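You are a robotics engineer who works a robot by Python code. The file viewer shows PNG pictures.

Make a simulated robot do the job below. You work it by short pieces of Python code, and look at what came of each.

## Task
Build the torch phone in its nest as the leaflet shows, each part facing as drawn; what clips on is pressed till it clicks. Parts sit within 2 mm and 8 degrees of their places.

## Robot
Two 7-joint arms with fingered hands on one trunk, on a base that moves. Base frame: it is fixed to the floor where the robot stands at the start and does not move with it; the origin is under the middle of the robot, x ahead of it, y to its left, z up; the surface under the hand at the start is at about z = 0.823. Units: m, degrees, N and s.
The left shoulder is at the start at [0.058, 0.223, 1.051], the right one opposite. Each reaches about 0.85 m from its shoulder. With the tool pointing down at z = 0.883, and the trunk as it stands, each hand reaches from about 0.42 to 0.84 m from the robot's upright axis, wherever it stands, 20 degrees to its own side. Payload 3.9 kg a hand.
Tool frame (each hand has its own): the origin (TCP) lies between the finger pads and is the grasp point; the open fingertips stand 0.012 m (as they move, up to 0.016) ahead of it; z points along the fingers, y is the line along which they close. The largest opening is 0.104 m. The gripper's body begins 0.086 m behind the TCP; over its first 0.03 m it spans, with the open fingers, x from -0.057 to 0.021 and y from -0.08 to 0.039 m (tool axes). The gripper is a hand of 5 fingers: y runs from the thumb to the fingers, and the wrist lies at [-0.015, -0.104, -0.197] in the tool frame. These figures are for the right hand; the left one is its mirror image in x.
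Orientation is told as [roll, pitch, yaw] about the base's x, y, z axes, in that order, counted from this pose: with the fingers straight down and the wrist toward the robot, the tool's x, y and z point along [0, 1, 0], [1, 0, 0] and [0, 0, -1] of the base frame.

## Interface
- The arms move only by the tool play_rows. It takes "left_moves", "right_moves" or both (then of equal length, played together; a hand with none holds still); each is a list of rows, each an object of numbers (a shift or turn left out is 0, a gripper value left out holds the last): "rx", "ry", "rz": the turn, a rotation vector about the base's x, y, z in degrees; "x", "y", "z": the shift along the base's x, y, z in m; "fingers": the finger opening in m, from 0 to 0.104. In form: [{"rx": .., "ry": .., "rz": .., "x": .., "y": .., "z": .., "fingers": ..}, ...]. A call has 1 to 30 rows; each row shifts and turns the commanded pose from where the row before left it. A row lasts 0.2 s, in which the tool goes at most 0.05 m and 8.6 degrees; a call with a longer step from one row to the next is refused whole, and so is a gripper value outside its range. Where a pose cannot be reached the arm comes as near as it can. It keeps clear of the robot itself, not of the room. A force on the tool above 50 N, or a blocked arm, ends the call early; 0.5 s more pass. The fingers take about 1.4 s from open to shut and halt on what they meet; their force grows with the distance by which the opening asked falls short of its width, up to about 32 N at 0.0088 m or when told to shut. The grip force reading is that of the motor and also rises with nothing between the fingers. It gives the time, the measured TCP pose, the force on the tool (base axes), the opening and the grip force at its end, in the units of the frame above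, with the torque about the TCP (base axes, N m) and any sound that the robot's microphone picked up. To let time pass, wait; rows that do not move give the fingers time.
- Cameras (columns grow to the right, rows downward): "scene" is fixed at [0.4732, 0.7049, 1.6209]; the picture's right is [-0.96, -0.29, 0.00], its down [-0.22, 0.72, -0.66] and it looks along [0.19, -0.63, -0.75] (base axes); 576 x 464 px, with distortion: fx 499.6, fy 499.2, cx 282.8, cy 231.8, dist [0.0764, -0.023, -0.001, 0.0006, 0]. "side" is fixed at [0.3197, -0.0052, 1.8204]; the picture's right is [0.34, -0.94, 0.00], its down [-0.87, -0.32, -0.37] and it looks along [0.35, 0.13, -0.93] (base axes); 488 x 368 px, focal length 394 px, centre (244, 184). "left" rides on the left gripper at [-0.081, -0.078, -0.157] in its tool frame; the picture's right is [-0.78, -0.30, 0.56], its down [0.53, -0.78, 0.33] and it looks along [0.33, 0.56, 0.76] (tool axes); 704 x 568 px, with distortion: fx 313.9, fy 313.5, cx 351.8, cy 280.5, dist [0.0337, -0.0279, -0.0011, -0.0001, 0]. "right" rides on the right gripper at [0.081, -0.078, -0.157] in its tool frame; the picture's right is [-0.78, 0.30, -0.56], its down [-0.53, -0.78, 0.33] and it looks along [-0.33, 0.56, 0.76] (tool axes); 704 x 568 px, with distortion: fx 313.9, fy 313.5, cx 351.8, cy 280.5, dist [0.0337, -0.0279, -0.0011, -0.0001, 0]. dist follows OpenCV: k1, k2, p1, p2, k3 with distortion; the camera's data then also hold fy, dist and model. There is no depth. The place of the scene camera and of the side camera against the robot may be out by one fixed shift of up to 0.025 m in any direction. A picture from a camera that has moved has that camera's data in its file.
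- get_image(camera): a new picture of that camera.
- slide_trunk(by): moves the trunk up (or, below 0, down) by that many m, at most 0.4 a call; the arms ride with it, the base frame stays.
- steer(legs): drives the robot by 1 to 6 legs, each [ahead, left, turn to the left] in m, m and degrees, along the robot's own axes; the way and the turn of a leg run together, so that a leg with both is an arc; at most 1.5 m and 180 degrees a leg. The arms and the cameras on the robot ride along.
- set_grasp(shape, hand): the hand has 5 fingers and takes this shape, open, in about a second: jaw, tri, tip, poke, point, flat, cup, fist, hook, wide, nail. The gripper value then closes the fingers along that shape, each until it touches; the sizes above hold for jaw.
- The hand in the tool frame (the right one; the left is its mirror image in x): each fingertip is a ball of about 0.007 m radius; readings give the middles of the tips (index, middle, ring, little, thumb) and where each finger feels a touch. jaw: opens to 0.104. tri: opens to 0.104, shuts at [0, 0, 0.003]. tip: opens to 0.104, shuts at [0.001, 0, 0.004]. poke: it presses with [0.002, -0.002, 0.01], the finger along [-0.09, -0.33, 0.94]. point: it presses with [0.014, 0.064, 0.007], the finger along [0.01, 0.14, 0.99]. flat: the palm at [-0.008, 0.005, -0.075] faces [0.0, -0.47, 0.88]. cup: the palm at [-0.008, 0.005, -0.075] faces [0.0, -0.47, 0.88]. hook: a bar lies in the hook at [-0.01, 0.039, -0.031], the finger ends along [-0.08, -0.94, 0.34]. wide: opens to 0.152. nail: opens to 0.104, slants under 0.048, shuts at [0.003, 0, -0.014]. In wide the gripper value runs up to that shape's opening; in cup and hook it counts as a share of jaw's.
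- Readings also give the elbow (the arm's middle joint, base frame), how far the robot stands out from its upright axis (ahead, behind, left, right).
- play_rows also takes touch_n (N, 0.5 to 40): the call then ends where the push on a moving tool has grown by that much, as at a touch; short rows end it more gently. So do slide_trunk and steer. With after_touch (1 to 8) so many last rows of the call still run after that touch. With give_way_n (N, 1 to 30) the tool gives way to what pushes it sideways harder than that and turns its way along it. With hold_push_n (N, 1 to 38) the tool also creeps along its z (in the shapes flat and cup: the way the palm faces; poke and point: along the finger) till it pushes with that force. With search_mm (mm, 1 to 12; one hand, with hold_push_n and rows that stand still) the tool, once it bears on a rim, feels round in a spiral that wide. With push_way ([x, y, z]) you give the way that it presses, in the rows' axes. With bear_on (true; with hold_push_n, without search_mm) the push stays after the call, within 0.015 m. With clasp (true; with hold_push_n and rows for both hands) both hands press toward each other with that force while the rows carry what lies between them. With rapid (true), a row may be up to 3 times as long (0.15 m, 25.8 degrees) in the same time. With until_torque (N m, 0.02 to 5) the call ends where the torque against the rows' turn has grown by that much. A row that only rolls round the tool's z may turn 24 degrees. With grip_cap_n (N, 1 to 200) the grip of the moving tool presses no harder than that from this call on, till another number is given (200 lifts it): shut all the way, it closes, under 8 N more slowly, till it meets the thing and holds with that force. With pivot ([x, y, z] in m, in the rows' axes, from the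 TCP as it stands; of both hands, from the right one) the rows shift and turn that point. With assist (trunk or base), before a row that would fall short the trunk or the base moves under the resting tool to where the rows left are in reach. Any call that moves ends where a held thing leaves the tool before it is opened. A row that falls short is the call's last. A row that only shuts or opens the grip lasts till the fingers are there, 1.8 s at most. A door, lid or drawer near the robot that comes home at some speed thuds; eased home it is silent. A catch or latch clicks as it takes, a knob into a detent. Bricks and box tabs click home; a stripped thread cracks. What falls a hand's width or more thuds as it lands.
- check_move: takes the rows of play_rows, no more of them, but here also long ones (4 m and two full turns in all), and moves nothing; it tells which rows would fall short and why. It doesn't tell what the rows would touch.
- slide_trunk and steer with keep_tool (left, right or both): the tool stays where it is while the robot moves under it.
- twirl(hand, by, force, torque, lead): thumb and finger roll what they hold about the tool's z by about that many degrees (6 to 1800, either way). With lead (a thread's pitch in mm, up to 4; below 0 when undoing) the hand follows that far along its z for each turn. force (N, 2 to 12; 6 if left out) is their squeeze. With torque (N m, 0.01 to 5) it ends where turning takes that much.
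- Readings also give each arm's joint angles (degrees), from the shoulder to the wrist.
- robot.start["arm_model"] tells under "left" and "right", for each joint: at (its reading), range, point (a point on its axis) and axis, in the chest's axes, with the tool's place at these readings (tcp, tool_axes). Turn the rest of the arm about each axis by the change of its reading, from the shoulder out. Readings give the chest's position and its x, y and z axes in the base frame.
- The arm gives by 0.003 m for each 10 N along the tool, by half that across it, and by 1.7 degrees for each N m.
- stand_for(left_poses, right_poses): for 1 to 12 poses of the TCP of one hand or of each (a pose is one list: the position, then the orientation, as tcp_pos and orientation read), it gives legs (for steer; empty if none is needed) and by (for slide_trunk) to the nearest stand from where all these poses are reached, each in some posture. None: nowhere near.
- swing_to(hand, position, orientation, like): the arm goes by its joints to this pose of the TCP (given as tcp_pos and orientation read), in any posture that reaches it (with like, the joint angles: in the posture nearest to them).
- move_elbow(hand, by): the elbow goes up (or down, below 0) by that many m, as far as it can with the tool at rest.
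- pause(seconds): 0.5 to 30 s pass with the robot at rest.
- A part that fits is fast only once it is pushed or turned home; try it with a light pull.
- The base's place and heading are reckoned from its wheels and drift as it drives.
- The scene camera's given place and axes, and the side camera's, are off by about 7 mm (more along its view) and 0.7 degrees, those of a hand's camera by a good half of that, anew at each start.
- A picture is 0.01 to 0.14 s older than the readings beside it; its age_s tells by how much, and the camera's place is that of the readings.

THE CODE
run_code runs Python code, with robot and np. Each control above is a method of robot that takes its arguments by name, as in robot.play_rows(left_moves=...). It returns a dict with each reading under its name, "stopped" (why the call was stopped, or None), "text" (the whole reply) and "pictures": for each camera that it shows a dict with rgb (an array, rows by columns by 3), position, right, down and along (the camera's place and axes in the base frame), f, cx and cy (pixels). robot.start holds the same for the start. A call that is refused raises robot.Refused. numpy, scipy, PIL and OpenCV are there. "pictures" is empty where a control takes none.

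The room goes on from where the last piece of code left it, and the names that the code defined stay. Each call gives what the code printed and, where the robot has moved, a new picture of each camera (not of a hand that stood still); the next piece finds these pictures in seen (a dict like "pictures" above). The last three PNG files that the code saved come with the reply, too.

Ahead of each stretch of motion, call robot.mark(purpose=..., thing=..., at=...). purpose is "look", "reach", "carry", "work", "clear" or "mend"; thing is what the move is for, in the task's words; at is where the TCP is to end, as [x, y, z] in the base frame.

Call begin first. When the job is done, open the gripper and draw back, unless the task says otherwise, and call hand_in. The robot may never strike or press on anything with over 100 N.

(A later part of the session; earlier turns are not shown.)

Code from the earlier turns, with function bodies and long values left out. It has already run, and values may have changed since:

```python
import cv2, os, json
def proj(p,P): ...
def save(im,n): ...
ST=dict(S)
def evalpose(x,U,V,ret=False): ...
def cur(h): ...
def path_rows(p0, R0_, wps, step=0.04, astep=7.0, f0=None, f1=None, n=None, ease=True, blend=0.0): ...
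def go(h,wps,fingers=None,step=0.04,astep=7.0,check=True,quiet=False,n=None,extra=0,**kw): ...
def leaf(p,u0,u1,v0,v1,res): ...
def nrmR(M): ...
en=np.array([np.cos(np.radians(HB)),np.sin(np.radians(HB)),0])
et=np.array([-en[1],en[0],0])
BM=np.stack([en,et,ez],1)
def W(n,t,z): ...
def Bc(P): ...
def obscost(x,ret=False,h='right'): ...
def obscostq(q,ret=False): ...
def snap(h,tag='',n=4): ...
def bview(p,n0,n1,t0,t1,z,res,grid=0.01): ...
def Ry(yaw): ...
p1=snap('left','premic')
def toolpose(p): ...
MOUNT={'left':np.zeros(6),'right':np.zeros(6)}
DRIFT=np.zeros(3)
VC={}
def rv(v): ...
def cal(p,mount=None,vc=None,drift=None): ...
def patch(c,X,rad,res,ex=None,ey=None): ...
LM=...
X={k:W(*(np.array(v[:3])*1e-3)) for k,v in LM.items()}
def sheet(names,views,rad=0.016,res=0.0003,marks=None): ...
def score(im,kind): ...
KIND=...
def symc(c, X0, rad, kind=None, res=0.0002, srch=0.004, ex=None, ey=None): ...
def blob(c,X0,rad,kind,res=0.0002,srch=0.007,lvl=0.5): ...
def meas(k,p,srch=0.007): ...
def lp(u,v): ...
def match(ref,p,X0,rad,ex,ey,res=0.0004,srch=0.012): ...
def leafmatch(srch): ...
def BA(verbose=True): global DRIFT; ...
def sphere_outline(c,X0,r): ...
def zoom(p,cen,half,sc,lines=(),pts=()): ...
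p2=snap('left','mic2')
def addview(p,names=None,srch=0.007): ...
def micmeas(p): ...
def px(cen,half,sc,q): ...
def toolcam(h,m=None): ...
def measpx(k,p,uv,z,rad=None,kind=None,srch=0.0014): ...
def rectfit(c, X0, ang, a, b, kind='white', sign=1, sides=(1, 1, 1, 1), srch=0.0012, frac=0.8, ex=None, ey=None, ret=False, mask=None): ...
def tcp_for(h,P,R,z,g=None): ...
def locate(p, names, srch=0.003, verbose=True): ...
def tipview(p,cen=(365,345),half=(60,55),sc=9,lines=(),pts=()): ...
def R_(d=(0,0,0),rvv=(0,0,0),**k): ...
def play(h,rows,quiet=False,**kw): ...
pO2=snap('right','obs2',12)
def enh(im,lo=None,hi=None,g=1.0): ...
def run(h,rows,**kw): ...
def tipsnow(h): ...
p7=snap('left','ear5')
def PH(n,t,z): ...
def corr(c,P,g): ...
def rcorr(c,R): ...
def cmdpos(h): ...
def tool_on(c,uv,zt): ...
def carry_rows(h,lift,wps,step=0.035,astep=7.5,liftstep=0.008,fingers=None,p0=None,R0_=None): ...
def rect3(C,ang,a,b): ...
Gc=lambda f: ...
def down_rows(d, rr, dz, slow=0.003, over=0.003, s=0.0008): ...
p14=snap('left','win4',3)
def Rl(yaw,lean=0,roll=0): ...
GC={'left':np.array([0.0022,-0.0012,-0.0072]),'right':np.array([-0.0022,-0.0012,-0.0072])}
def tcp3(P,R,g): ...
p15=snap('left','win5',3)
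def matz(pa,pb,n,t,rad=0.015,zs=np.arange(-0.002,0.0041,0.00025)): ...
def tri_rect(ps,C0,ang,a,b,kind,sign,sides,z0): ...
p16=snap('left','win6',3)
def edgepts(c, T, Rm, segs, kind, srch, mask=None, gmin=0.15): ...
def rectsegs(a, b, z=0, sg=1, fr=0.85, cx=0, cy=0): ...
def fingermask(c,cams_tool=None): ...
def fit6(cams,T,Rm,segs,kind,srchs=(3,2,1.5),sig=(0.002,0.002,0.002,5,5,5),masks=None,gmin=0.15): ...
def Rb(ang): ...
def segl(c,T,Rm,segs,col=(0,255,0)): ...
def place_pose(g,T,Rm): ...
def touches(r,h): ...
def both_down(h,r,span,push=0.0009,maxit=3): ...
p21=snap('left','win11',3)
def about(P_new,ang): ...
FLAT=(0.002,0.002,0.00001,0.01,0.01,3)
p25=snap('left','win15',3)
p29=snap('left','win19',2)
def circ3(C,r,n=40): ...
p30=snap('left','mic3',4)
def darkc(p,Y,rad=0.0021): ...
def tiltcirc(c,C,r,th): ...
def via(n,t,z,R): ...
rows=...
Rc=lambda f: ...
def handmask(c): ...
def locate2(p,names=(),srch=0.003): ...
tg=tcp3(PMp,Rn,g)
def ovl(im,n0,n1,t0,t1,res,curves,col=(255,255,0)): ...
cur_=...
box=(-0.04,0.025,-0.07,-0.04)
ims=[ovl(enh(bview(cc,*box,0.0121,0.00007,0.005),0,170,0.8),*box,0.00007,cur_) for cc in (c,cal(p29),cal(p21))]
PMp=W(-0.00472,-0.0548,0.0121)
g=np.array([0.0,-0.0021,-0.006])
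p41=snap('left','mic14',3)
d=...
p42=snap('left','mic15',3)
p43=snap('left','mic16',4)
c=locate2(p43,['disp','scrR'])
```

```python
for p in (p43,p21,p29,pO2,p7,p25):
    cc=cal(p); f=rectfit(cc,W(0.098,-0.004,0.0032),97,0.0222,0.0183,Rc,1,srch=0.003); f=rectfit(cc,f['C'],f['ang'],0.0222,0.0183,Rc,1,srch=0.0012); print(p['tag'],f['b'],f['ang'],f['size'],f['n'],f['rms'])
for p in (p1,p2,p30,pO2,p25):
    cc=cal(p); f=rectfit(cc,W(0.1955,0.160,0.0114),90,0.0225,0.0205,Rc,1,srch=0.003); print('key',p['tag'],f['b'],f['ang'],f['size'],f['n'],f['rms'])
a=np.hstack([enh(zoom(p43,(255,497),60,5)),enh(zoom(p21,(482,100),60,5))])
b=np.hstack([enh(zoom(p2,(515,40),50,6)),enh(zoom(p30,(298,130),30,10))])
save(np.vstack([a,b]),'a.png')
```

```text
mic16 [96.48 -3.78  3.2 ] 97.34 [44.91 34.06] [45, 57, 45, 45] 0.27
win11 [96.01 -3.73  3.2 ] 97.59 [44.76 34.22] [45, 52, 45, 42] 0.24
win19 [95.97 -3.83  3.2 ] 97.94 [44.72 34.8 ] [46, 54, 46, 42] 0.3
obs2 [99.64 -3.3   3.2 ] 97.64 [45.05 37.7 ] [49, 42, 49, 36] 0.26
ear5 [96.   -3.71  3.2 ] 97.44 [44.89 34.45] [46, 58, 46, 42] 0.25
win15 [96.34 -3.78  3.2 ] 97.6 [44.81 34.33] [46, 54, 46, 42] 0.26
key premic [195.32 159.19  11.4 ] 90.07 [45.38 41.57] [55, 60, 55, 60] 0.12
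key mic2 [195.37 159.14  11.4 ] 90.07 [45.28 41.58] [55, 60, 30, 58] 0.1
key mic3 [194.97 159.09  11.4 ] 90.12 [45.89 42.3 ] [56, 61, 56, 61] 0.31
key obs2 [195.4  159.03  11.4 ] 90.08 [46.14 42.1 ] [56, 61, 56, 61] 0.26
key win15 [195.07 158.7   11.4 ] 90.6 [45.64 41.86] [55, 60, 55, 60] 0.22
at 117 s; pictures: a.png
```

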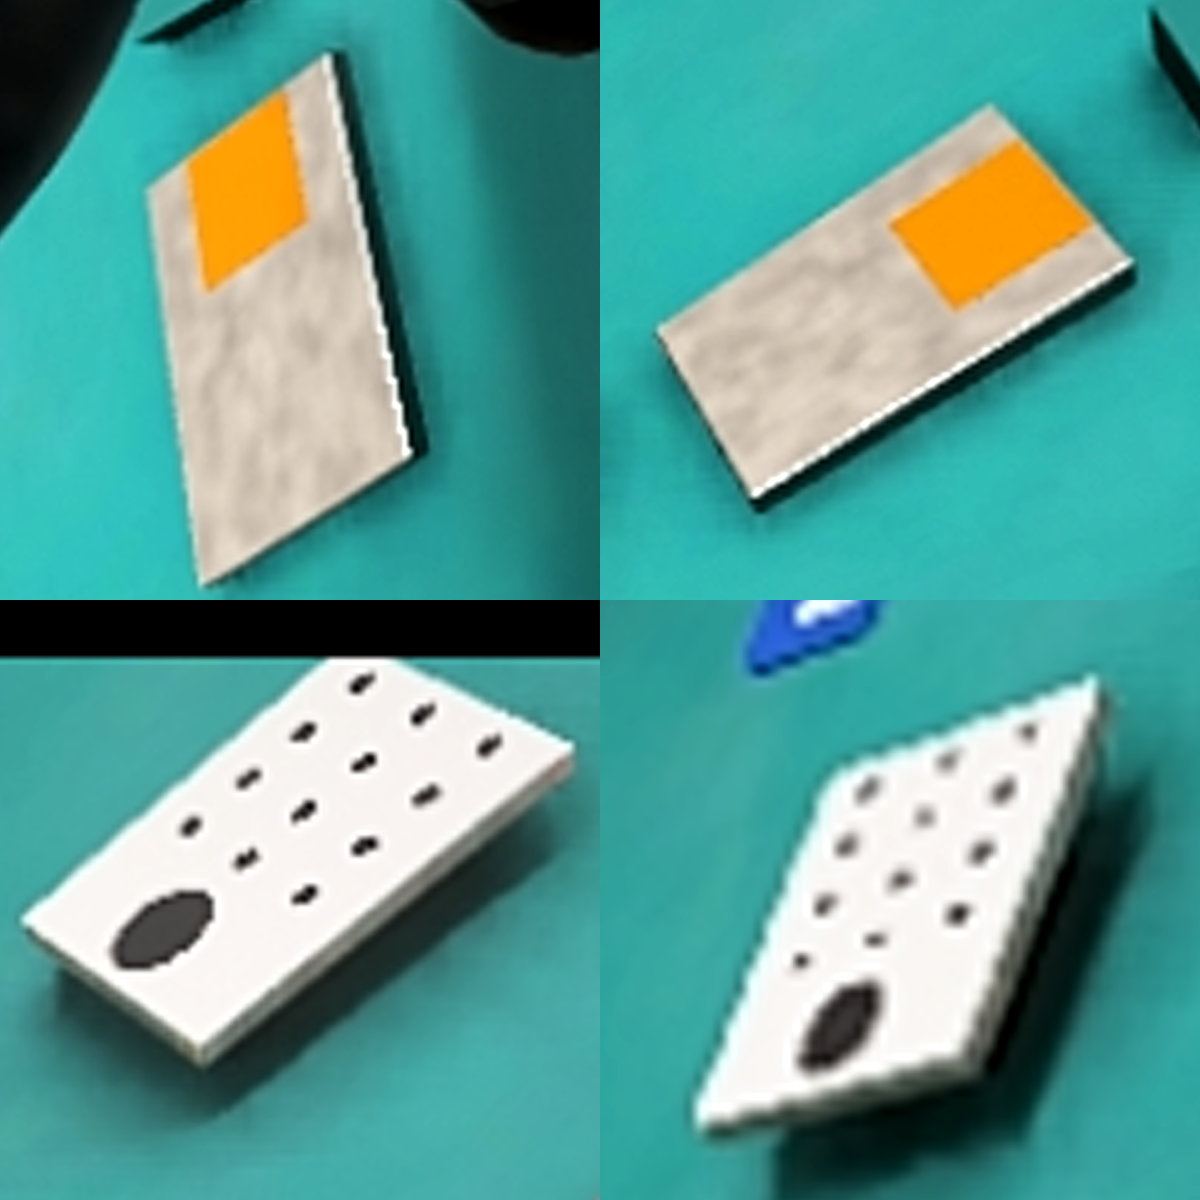

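```python
import inspect, types
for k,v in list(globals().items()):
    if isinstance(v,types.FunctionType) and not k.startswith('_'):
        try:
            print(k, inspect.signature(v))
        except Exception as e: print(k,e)
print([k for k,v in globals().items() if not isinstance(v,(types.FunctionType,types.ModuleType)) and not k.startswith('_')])
```

```text
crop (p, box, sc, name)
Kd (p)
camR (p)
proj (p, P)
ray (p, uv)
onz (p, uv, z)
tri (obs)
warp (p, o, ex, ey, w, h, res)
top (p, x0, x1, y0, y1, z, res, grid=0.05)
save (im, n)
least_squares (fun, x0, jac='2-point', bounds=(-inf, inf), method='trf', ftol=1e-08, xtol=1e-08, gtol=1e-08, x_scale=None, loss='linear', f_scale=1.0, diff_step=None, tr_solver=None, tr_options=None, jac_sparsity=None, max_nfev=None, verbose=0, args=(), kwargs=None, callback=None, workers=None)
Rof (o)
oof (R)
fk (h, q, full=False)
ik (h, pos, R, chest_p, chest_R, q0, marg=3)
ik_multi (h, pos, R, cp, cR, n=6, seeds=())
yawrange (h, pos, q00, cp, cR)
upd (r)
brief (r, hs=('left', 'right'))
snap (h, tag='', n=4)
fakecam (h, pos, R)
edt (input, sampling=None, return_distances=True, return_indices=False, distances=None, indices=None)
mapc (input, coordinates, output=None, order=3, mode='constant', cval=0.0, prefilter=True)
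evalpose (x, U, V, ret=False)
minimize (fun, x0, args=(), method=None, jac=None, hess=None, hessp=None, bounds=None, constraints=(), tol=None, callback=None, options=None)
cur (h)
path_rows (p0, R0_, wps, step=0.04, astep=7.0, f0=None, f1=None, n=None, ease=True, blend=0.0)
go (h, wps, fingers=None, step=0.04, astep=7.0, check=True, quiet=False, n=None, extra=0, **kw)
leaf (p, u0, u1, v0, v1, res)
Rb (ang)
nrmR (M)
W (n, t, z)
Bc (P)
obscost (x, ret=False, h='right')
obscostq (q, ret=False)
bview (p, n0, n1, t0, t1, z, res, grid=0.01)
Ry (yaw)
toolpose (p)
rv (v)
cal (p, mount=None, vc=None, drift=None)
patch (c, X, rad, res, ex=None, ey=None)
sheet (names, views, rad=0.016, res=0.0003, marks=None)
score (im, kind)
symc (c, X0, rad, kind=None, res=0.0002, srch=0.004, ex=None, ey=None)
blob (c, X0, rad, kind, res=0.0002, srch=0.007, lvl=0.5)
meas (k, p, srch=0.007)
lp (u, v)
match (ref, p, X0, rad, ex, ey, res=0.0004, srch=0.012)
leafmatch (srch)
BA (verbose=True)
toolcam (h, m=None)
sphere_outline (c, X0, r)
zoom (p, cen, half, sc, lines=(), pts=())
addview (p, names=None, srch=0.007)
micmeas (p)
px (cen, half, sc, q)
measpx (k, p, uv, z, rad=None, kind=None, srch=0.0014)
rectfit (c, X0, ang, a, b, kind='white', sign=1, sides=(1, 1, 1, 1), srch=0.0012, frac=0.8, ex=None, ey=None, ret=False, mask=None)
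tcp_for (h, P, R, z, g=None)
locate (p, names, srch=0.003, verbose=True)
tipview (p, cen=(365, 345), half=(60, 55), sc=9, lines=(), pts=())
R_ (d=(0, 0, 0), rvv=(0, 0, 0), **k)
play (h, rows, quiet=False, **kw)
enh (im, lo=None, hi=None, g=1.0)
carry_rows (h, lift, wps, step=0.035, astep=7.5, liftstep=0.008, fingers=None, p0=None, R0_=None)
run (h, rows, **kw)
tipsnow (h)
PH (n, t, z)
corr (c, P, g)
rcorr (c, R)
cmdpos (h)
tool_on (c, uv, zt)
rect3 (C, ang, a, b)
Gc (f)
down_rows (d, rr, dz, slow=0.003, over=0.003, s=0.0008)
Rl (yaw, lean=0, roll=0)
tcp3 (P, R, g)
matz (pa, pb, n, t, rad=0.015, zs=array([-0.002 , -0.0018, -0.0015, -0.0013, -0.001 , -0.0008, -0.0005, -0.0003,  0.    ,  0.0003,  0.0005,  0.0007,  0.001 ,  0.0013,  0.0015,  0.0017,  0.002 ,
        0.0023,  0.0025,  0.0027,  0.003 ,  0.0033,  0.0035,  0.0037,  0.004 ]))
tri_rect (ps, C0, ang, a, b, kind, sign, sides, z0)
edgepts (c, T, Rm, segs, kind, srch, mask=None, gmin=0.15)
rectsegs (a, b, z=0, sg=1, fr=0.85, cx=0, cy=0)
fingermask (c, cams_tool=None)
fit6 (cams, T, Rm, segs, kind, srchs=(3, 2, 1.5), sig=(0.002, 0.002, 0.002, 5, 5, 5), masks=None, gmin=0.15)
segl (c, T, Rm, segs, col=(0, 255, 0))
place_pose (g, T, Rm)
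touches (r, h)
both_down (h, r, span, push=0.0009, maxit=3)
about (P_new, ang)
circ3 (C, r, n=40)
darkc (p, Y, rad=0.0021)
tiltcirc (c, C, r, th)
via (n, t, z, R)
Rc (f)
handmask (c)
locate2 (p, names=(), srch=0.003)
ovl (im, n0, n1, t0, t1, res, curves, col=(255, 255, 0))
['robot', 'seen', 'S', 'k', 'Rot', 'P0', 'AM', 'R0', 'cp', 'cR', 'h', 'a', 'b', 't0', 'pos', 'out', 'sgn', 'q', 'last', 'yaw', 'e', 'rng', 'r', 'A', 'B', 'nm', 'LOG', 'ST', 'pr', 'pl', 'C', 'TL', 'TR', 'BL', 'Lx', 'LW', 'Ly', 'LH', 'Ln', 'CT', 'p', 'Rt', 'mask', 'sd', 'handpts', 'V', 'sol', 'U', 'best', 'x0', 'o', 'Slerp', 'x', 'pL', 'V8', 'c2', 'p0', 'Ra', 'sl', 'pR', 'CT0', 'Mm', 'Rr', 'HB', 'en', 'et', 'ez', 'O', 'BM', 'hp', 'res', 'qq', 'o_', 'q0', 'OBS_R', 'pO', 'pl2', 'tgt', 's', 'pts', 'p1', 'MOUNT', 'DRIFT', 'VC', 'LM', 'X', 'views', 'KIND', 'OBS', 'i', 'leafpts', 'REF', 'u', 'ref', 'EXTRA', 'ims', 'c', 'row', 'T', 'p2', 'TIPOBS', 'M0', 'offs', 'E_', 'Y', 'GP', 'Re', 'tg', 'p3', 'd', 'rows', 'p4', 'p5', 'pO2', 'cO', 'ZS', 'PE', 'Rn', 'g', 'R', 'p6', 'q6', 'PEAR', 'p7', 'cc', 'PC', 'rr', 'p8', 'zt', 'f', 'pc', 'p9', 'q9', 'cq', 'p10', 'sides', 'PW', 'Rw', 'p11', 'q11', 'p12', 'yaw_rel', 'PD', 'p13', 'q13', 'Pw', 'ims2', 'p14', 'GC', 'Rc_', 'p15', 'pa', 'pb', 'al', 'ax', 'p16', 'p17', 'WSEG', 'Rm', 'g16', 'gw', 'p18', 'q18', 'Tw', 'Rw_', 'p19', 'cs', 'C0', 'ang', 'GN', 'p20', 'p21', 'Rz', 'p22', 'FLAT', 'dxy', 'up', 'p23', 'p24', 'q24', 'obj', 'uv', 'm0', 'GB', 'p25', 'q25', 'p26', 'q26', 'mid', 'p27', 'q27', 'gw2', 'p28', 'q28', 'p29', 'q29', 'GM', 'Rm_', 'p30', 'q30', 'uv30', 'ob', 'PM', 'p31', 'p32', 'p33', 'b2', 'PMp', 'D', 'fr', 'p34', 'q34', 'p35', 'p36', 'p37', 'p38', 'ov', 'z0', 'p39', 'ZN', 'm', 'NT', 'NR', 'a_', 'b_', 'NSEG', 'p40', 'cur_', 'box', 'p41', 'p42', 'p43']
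at 117 s; pictures: none, as the robot has not moved
```

```python
import dis
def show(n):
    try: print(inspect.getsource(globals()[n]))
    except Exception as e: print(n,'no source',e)
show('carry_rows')
for h in ('left','right'):
    print(h,cur(h))
print(ST.keys() if isinstance(ST,dict) else type(ST))
sc=robot.get_image('scene'); sd_=robot.get_image('side')
print(sc.keys())
```

```text
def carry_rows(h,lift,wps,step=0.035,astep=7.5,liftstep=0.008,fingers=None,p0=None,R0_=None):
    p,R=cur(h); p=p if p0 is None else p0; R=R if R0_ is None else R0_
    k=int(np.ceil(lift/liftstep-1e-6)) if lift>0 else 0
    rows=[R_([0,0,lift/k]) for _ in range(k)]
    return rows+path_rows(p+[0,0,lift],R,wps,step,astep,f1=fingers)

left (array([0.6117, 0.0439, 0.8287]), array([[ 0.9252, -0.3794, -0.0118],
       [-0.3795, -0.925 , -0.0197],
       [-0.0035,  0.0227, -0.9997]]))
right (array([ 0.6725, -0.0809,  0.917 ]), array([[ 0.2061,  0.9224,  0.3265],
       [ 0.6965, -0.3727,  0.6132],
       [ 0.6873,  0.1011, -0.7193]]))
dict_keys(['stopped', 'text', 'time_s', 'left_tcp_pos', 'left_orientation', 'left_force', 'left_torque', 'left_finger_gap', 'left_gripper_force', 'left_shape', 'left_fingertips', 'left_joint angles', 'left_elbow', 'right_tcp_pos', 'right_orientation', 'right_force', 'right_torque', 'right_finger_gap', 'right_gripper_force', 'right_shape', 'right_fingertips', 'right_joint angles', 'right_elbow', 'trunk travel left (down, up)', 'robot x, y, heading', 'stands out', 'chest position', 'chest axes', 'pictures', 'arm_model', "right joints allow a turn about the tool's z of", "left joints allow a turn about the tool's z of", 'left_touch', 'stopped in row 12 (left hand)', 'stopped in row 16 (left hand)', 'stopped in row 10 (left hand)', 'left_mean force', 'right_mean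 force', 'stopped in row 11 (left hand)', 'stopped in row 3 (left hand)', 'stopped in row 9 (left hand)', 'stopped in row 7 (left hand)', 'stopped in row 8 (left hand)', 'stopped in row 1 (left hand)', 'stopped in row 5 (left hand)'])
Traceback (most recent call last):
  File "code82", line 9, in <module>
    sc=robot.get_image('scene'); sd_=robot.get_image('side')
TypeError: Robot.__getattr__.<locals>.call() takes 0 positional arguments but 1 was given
at 117 s; pictures: none, as the robot has not moved
```

```python
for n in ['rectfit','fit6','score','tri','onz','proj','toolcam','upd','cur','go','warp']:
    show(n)
print({k:np.round(Bc(v)*1000,1) for k,v in X.items()}); print(LM); print(KIND); print(FLAT); print(MOUNT, DRIFT, VC)
```

```text
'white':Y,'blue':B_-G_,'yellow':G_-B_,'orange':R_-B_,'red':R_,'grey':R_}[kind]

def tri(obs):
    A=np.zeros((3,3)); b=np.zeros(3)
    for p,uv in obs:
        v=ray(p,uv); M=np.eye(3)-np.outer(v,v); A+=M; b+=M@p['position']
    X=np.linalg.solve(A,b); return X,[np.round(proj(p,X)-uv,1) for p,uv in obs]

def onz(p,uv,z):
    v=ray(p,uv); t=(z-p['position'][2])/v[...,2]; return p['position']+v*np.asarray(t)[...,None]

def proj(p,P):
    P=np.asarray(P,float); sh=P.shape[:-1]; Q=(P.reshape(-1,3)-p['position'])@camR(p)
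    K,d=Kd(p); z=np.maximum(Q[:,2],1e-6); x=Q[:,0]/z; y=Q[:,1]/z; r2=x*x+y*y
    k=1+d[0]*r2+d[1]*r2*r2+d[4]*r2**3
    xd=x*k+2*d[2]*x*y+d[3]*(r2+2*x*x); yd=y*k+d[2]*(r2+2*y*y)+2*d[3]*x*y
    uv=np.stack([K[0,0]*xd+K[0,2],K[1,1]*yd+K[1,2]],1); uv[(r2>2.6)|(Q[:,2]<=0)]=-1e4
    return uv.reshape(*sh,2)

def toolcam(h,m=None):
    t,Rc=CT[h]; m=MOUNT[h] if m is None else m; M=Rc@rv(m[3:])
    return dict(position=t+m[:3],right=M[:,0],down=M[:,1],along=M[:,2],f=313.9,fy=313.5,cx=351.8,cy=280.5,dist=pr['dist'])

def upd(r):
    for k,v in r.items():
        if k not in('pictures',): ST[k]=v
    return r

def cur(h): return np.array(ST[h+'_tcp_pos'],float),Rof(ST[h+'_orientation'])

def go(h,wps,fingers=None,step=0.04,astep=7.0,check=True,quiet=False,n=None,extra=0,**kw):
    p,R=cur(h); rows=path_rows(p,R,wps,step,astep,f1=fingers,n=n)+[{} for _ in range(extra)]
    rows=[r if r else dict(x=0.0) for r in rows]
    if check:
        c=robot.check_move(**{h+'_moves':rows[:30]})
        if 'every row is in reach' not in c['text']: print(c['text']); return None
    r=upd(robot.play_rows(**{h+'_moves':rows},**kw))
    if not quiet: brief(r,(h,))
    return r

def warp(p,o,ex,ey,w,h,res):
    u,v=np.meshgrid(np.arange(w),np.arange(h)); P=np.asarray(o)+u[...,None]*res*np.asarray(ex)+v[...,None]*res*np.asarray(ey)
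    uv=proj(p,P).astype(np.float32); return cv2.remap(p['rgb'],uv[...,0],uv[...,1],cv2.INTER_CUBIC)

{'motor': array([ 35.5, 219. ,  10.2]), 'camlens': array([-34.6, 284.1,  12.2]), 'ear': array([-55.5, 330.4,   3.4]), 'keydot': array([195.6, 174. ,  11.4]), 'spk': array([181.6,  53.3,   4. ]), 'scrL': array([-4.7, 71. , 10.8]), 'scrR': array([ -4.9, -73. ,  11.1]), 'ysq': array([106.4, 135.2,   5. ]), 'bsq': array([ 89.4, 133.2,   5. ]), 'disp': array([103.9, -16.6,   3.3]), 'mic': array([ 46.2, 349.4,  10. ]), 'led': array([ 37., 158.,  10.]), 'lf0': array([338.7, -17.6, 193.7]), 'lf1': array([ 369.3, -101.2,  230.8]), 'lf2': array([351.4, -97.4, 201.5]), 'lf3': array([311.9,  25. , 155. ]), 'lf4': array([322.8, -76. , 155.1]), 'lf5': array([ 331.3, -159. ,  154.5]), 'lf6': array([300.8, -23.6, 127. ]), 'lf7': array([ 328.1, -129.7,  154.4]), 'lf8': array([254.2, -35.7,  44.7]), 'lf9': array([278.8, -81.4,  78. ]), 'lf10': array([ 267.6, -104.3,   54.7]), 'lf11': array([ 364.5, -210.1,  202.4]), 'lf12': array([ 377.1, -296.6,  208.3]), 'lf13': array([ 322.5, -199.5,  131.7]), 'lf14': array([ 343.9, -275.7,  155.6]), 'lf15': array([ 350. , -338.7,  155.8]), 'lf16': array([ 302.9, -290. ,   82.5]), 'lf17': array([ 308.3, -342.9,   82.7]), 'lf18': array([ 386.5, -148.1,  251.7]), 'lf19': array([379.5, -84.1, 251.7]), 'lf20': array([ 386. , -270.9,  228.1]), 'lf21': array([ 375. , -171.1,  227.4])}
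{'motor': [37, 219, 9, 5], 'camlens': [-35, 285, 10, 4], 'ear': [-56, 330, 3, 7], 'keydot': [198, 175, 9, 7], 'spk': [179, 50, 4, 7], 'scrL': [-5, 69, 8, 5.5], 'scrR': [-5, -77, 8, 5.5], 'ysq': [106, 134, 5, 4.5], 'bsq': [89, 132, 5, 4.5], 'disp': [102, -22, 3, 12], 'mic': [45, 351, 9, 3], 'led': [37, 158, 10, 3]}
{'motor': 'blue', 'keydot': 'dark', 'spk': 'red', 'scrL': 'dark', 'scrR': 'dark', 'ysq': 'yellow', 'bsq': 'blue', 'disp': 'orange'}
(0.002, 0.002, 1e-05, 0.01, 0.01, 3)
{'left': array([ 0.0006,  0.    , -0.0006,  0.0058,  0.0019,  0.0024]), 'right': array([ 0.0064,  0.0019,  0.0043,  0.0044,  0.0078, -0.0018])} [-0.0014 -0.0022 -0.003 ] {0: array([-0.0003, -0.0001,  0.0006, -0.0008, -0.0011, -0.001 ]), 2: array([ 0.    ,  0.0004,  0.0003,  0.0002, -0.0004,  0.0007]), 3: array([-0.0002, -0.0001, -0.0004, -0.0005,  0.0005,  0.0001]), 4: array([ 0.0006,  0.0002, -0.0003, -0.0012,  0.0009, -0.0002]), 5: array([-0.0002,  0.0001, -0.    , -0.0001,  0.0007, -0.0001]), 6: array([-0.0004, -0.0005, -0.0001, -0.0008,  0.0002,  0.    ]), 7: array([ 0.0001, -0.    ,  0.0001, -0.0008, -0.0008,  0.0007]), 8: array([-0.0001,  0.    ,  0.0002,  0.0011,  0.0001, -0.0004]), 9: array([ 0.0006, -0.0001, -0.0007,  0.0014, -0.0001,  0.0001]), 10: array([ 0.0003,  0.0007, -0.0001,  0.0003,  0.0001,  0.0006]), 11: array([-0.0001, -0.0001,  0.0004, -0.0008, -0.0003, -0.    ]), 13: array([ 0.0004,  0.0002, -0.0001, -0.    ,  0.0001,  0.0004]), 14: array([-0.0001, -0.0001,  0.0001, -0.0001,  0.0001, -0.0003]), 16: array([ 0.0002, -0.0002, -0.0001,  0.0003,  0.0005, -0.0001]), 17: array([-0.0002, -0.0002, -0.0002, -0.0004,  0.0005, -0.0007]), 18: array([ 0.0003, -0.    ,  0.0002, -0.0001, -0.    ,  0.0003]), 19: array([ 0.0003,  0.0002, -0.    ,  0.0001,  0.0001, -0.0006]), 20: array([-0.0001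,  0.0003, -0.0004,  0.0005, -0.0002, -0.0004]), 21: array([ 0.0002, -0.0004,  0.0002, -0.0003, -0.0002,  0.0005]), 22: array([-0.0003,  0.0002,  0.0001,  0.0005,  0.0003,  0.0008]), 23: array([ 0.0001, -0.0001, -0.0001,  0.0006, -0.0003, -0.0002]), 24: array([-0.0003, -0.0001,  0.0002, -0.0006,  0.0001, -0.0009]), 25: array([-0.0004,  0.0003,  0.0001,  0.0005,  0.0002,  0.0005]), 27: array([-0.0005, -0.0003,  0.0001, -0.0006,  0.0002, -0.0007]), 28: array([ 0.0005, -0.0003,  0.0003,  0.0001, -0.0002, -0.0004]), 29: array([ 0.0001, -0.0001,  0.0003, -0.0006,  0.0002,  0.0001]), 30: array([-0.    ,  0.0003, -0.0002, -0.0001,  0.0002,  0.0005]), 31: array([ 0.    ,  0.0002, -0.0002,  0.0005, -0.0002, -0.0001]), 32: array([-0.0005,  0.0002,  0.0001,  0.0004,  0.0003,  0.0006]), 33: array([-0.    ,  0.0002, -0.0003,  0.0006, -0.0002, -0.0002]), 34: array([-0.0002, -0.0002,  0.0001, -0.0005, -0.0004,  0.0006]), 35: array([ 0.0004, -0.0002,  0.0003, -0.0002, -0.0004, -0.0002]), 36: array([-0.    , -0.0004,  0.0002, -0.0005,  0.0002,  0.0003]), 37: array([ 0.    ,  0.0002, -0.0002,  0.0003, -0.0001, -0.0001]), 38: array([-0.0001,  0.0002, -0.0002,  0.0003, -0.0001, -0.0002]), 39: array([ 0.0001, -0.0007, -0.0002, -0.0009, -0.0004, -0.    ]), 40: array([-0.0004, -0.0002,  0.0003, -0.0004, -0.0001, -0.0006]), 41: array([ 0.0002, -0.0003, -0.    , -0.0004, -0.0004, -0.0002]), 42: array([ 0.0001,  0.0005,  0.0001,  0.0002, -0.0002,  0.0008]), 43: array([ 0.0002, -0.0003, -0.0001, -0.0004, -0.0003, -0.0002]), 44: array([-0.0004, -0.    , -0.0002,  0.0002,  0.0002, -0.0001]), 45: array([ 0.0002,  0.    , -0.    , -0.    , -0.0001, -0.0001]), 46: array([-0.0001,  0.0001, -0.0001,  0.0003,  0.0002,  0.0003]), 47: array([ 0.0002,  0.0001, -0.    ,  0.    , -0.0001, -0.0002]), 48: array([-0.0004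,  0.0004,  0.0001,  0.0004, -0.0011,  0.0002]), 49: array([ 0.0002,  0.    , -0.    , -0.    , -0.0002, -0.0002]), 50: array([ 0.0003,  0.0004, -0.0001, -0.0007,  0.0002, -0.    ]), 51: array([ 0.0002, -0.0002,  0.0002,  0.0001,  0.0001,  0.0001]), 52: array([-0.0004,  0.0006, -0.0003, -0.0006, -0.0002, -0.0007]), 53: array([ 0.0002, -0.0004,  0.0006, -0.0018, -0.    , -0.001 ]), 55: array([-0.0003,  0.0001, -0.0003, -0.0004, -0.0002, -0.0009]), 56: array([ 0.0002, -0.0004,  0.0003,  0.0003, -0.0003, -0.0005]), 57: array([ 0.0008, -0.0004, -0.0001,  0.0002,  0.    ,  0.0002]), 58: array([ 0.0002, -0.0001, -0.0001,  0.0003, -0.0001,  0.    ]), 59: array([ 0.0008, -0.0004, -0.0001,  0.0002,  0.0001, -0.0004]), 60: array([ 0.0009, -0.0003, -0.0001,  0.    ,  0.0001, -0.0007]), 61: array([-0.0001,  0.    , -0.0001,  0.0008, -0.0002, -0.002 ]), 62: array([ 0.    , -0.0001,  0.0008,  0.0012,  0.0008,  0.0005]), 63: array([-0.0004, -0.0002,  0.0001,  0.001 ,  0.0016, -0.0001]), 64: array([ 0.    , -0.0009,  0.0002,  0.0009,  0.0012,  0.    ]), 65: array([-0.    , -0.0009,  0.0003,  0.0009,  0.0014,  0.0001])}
at 117 s; pictures: none, as the robot has not moved
```

```python
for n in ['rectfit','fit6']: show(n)
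sc=robot.get_image(camera='scene')['pictures']['scene']; sd_=robot.get_image(camera='side')['pictures']['side']
save(np.hstack([cv2.resize(sc['rgb'],None,fx=1.5,fy=1.5,interpolation=cv2.INTER_CUBIC),cv2.resize(sd_['rgb'],(int(488*696/368),696),interpolation=cv2.INTER_CUBIC)]),'a.png')
q44=snap('right','r44'); p44=snap('left','l44')
save(q44['rgb'],'b.png'); save(p44['rgb'],'c.png')
```

```text
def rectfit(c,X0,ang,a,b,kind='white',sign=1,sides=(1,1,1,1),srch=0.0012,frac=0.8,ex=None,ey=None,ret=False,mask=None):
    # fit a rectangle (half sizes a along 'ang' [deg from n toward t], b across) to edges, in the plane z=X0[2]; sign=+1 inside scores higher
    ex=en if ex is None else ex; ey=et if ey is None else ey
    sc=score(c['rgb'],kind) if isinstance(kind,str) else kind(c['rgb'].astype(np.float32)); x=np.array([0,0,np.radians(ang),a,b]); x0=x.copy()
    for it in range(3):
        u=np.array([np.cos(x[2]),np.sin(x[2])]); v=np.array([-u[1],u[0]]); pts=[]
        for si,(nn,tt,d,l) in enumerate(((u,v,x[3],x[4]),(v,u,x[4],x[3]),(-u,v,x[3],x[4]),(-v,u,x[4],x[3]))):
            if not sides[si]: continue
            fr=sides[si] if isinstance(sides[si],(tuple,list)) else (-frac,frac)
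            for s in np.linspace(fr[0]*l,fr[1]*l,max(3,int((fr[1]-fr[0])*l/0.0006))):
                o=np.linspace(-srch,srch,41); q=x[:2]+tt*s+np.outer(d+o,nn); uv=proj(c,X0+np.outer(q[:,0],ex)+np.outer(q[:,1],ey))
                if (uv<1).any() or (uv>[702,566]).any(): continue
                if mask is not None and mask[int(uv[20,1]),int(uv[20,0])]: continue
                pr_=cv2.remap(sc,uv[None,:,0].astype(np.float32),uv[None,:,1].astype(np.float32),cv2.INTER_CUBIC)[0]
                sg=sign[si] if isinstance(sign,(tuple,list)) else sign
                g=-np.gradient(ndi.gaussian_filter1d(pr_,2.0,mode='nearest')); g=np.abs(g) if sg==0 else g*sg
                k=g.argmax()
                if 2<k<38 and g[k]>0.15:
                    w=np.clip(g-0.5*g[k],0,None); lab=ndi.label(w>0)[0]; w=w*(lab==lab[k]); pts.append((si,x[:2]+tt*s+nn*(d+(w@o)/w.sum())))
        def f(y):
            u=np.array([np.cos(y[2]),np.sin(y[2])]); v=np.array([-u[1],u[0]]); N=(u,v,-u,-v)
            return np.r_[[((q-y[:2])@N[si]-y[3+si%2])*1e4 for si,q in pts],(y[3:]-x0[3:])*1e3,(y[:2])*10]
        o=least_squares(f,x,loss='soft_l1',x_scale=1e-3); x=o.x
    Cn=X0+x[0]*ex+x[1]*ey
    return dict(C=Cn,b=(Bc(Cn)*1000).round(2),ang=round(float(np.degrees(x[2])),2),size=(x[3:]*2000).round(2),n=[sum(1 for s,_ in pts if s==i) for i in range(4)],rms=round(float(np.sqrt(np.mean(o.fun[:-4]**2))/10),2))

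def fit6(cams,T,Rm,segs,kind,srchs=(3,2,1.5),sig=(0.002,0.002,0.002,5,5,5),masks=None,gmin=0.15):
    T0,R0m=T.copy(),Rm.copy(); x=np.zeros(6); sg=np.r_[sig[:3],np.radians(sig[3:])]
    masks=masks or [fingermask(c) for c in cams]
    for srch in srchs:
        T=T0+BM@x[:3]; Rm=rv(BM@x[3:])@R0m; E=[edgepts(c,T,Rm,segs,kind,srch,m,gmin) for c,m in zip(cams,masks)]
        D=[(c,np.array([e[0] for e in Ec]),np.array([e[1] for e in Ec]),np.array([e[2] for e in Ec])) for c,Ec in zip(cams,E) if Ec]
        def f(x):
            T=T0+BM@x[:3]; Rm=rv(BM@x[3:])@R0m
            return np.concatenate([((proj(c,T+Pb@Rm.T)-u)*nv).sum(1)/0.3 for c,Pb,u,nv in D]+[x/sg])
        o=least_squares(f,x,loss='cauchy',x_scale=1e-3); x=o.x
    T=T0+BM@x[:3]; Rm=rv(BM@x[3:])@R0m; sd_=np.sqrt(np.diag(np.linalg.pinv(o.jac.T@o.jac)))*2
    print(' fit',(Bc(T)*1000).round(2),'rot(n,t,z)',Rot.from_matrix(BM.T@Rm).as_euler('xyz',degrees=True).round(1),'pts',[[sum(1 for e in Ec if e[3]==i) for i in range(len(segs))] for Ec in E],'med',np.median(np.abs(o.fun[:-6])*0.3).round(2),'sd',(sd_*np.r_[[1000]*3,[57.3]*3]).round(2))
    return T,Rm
at 117 s; pictures: a.png, b.png, c.png
```

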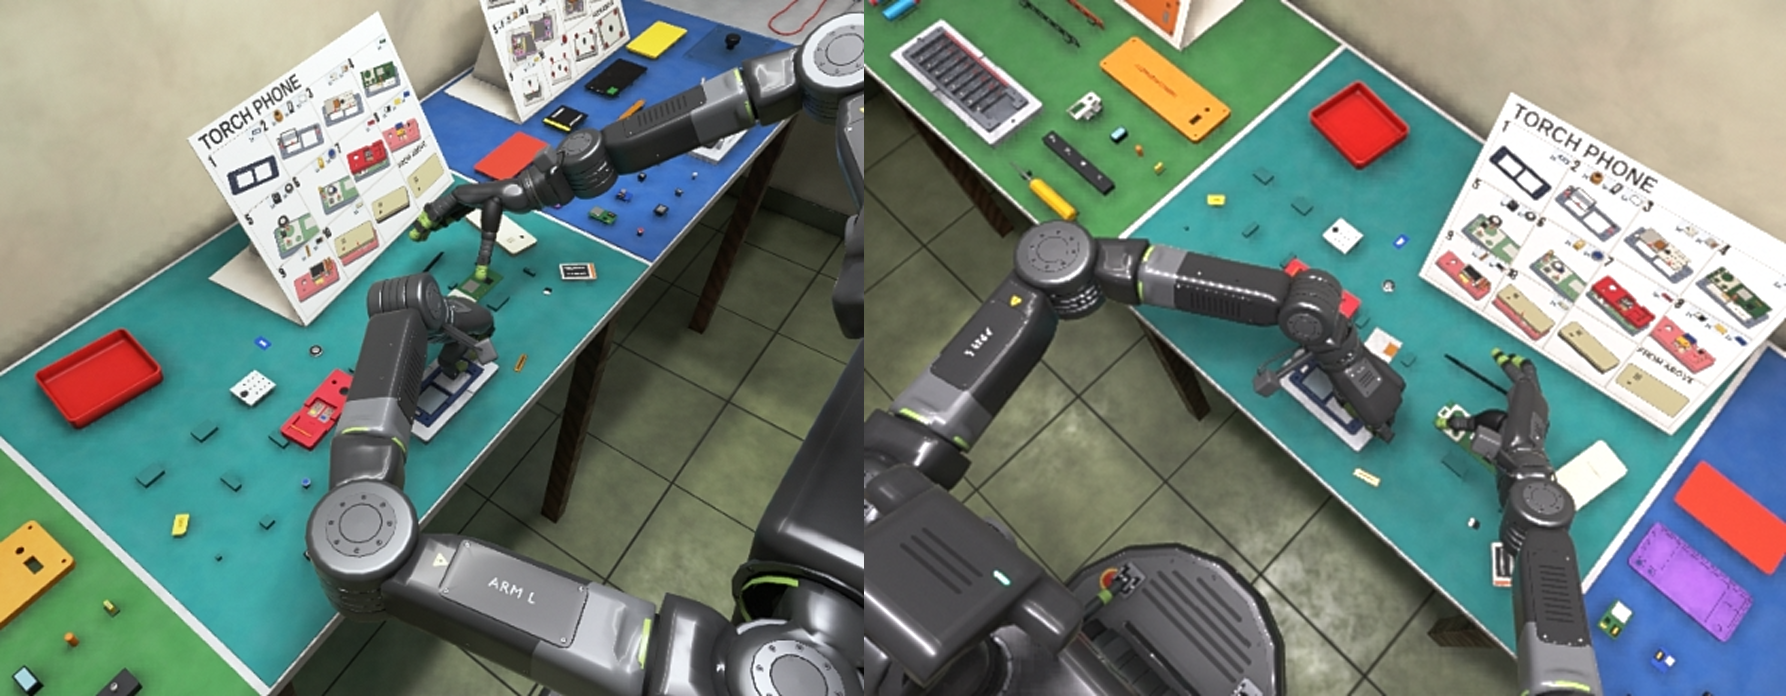

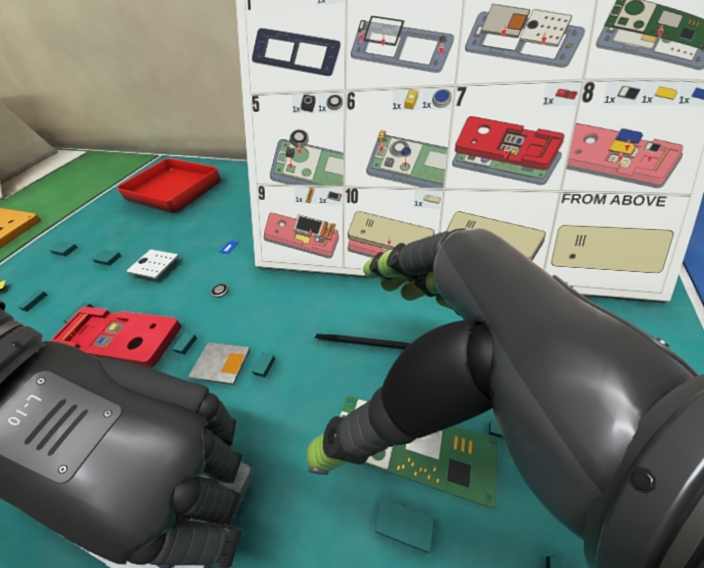

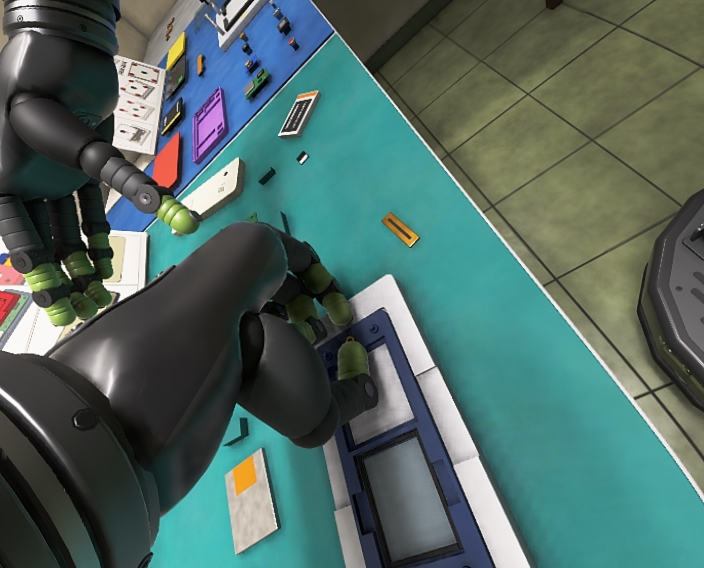

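```python
c=locate2(p44,['disp','scrR']); cq=locate(q44,['disp','spk','keydot','ysq','bsq'])
C0=W(0.0975,-0.0036,0.003)
box=(0.065,0.135,-0.045,0.035)
ims=[]
for cc in (c,cq):
    im=bview(cc,*box,0.003,0.0001); ovl(im,*box,0.0001,[rect3(C0,97.5,0.0225,0.0185)]); ims.append(im)
    print(Bc(cc['position'])*1000)
save(np.hstack(ims),'a.png')
for cc in (c,cq):
    print(rectfit(cc,C0,97.5,0.0225,0.0185,Rc,1,srch=0.0016))
```

```text
locate2 ['disp'] [0, 72, 58, 26, 0, 30] [-0.01 -0.93  0.28  0.05  0.08  0.01] med 0.07
locate ['disp', 'spk', 'keydot', 'ysq', 'bsq'] [ 0.21 -0.24 -0.29 -0.09  0.03 -0.08] res px [-0.  -0.  -0.1 -0.   0.2  0.1  0.1 -0.   0.1  0. ]
[-84.6256  23.7923 162.5918]
[   6.4922 -191.1575  255.8779]
{'C': array([0.726 , 0.0534, 0.826 ]), 'b': array([96.8, -3.8,  3. ]), 'ang': 97.15, 'size': array([44.97, 34.36]), 'n': [46, 59, 46, 55], 'rms': 0.45}
{'C': array([0.7261, 0.0536, 0.826 ]), 'b': array([96.84, -3.6 ,  3.  ]), 'ang': 98.6, 'size': array([45.11, 33.52]), 'n': [45, 38, 45, 48], 'rms': 0.49}
at 117 s; pictures: a.png
```

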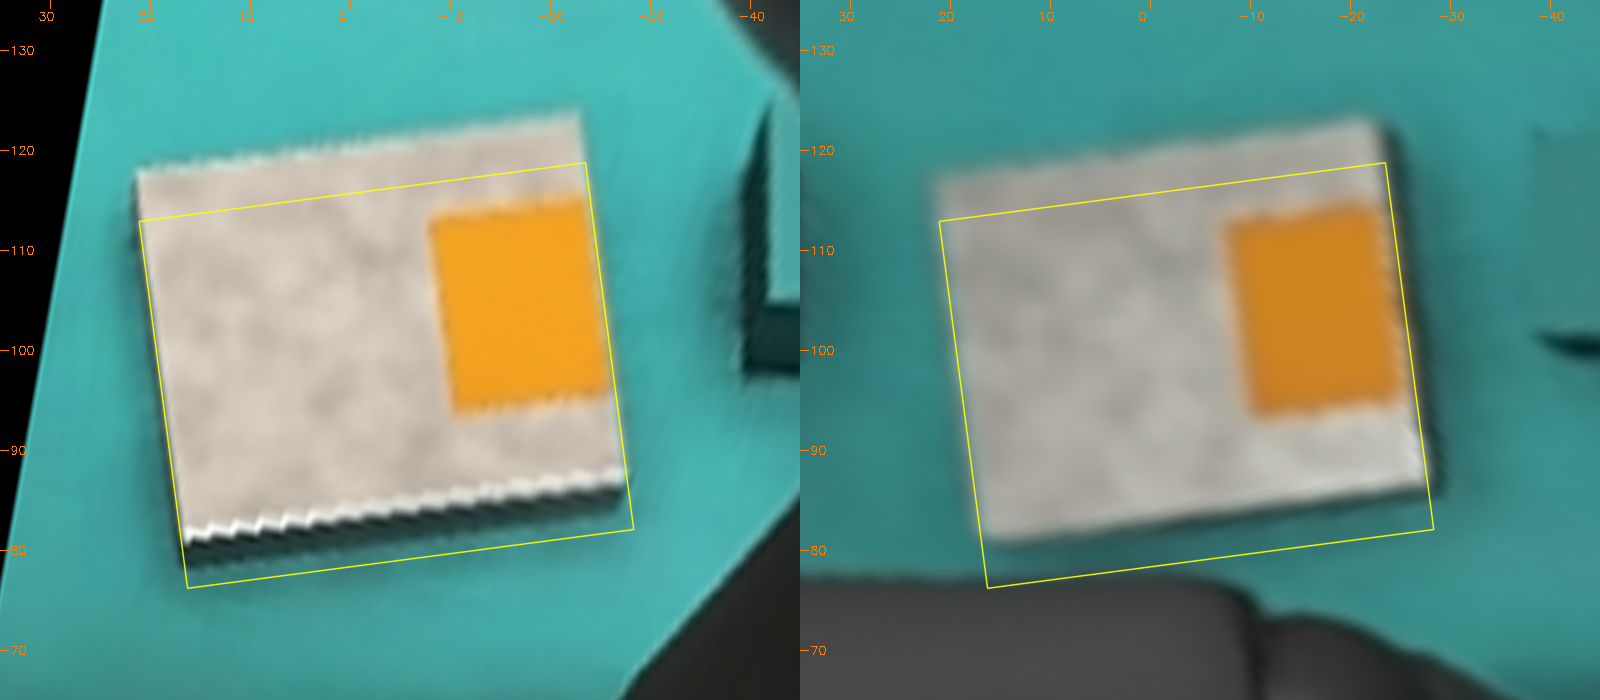

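```python
C0=W(0.1023,-0.0030,0.003)
for cc in (c,cq):
    print(rectfit(cc,C0,97.5,0.0225,0.0185,Rc,1,srch=0.0016))
DSEG=rectsegs(0.0225,0.0185)
Td,Rd=fit6([c,cq],C0,Rb(97.5),DSEG,Rc,sig=(0.002,0.002,0.002,0.01,0.01,3))
print(DSEG[0])
```

```text
{'C': array([0.7314, 0.052 , 0.826 ]), 'b': array([102.35,  -3.07,   3.  ]), 'ang': 97.49, 'size': array([44.99, 37.34]), 'n': [49, 59, 49, 59], 'rms': 0.08}
{'C': array([0.7311, 0.0523, 0.826 ]), 'b': array([101.96,  -2.88,   3.  ]), 'ang': 97.62, 'size': array([45.07, 36.89]), 'n': [49, 60, 49, 60], 'rms': 0.11}
 fit [101.94  -3.05   3.33] rot(n,t,z) [-0.  -0.  97.5] pts [[28, 46, 25, 45], [22, 25, 22, 23]] med 0.11 sd [0.11 0.05 0.11 0.02 0.03 0.23]
(array([ 0.0225, -0.0157,  0.    ]), array([0.0225, 0.0157, 0.    ]), -1)
at 117 s; pictures: none, as the robot has not moved
```

```python
print(np.array(ST['left_fingertips'])*1000)
print([ (p['id'],p['tag'],p['finger_gap'],(np.array(p['fingertips'])*1000).round(1).tolist()) for p in (p14,p15,p16,p25)])
PDs=W(0.1021,-0.0030,0.0002)
Rg=Rl(7.5,1.0,-22)
for T in np.array(p14['fingertips']): print((BM.T@Rg@(T-GC)*1000).round(1))
tg=tcp3(PDs+[0,0,0.009],Rg,GC)
rows=carry_rows('left',0.016,[(tcp3(PDs+[0,0,0.03],Rl(-10,1,-18),GC)-en*0.02-et*0.01,Rl(-10,1,-18)),(tg,Rg)],fingers=0.041,astep=8.0)
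print(len(rows)); c_=robot.check_move(left_moves=rows); print(c_['text'])
```

```text
[[ -2.5  13.9 -13.2]
 [  8.3  -3.6 -47.9]
 [ 24.4  -7.2 -56.3]
 [ 36.5  -7.7 -62.6]
 [ -3.1 -13.5 -14.9]]
[(27, 'win4', 0.017, [[-3.3, 13.1, -13.1], [9.4, -4.2, -46.8], [25.1, -7.2, -55.1], [37.5, -8.9, -62.2], [-2.9, -17.2, -14.8]]), (28, 'win5', 0.0407, [[-0.3, 26.8, -14.2], [9.4, -4.2, -46.8], [25.1, -7.2, -55.1], [36.9, -8.3, -61.4], [-1.4, -28.0, -15.4]]), (29, 'win6', 0.0314, [[-2.3, 22.0, -13.4], [9.4, -4.2, -46.8], [25.1, -7.2, -55.1], [36.9, -8.3, -61.4], [-2.3, -26.7, -14.6]]), (40, 'win15', 0.0435, [[-0.9, 29.3, -14.1], [9.7, -4.0, -47.7], [24.7, -6.5, -54.6], [35.6, -8.3, -61.3], [-1.3, -30.6, -15.0]])]
Traceback (most recent call last):
  File "code89", line 5, in <module>
    for T in np.array(p14['fingertips']): print((BM.T@Rg@(T-GC)*1000).round(1))
                                                          ~^~~
TypeError: unsupported operand type(s) for -: 'float' and 'dict'
at 117 s; pictures: none, as the robot has not moved
```

```python
GCN=np.array([0.0022,-0.0012,-0.0072])
for T in np.array(p15['fingertips']): print((BM.T@Rg@(T-GCN)*1000).round(1))
tg=tcp3(PDs+[0,0,0.009],Rg,GCN)
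rows=carry_rows('left',0.016,[(tcp3(PDs+[0,0,0.03],Rl(-10,1,-18),GCN)-en*0.02-et*0.01,Rl(-10,1,-18)),(tg,Rg)],fingers=0.041,astep=8.0)
print(len(rows)); c_=robot.check_move(left_moves=rows); print(c_['text'])
```

```text
[27.6  3.9  7.9]
[-6.4 20.9 34. ]
[-11.7  38.   35.7]
[-14.5  51.   37.1]
[-26.7  -3.8   8.5]
16
every row is in reach
left fingertips at the last pose, as now bent (base frame): [[0.744, 0.044, 0.839], [0.733, 0.072, 0.867], [0.734, 0.09, 0.868], [0.738, 0.103, 0.871], [0.717, 0.052, 0.84]]
at 117 s; pictures: scene, side
```

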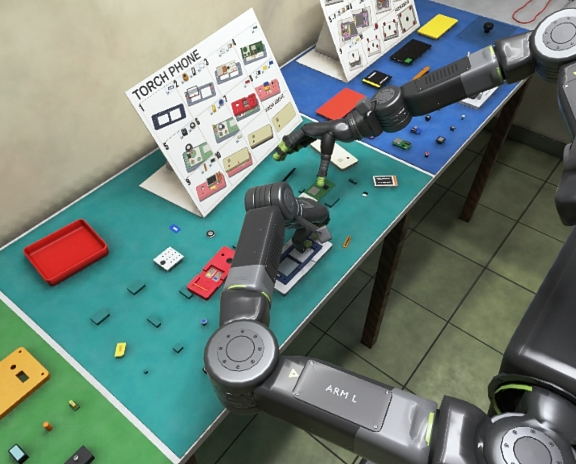

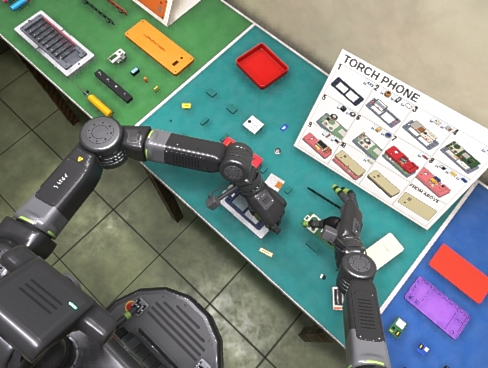

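```python
robot.mark(purpose='clear',thing='microphone',at=(cur('left')[0]+[0,0,0.016]).tolist())
r=play('left',rows[:2],quiet=True) if False else None
robot.mark(purpose='reach',thing='display',at=tcp3(PDs,Rg,GCN).tolist())
r=run('left',rows)
p45=snap('left','disp1'); q45=snap('right','disp1r')
c=locate2(p45,['disp','spk','scrR','scrL','keydot'])
print(rectfit(c,W(0.1021,-0.003,0.0032),97.5,0.0225,0.0185,Rc,1,mask=handmask(c)))
e=c['tR'].T@(W(0.1021,-0.003,0.0032)-c['tpos']); print('disp in tool',e*1000, 'corner at',Bc(c['tpos']+c['tR']@GCN)*1000, rcorr(c,Rg))
save(zoom(c,(365,345),(110,90),5,[(proj(c,rect3(W(0.1021,-0.003,0.0032),97.5,0.0225,0.0185)),(255,255,0))]),'a.png')
```

```text
t=120.5 stopped=None
 left p=[0.7311, 0.0459, 0.8265] o=[-21.7, -0.7, -14.9] F=[-0.2, -0.4, 1.0] T=[-0.01, 0.0, 0.01] gap=0.0401 gf=0.0 q=[100.1, 21.1, -100.1, 85.8, 54.3, -53.5, 94.1]
 left joints allow a turn about the tool's z of: [40.0, -90.0]
 bench [104.4  -8.8   3.5] tips [[-1.7, 27.2, -13.4], [-1.6, -28.3, -13.9]]
locate2 ['disp', 'keydot'] [22, 0, 0, 0, 78, 68] [0.23 0.82 0.28 0.   0.14 0.  ] med 0.11
{'C': array([0.7311, 0.0525, 0.8262]), 'b': array([101.92,  -2.68,   3.2 ]), 'ang': 97.49, 'size': array([45. , 36.7]), 'n': [0, 21, 48, 51], 'rms': 0.15}
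disp in tool [ 4.4837 -1.6791 -1.3591] corner at [102.5041  -2.8979   9.4759] [-0.3058 -0.3389 -0.087 ]
at 121 s; pictures: scene, left, side, a.png
```

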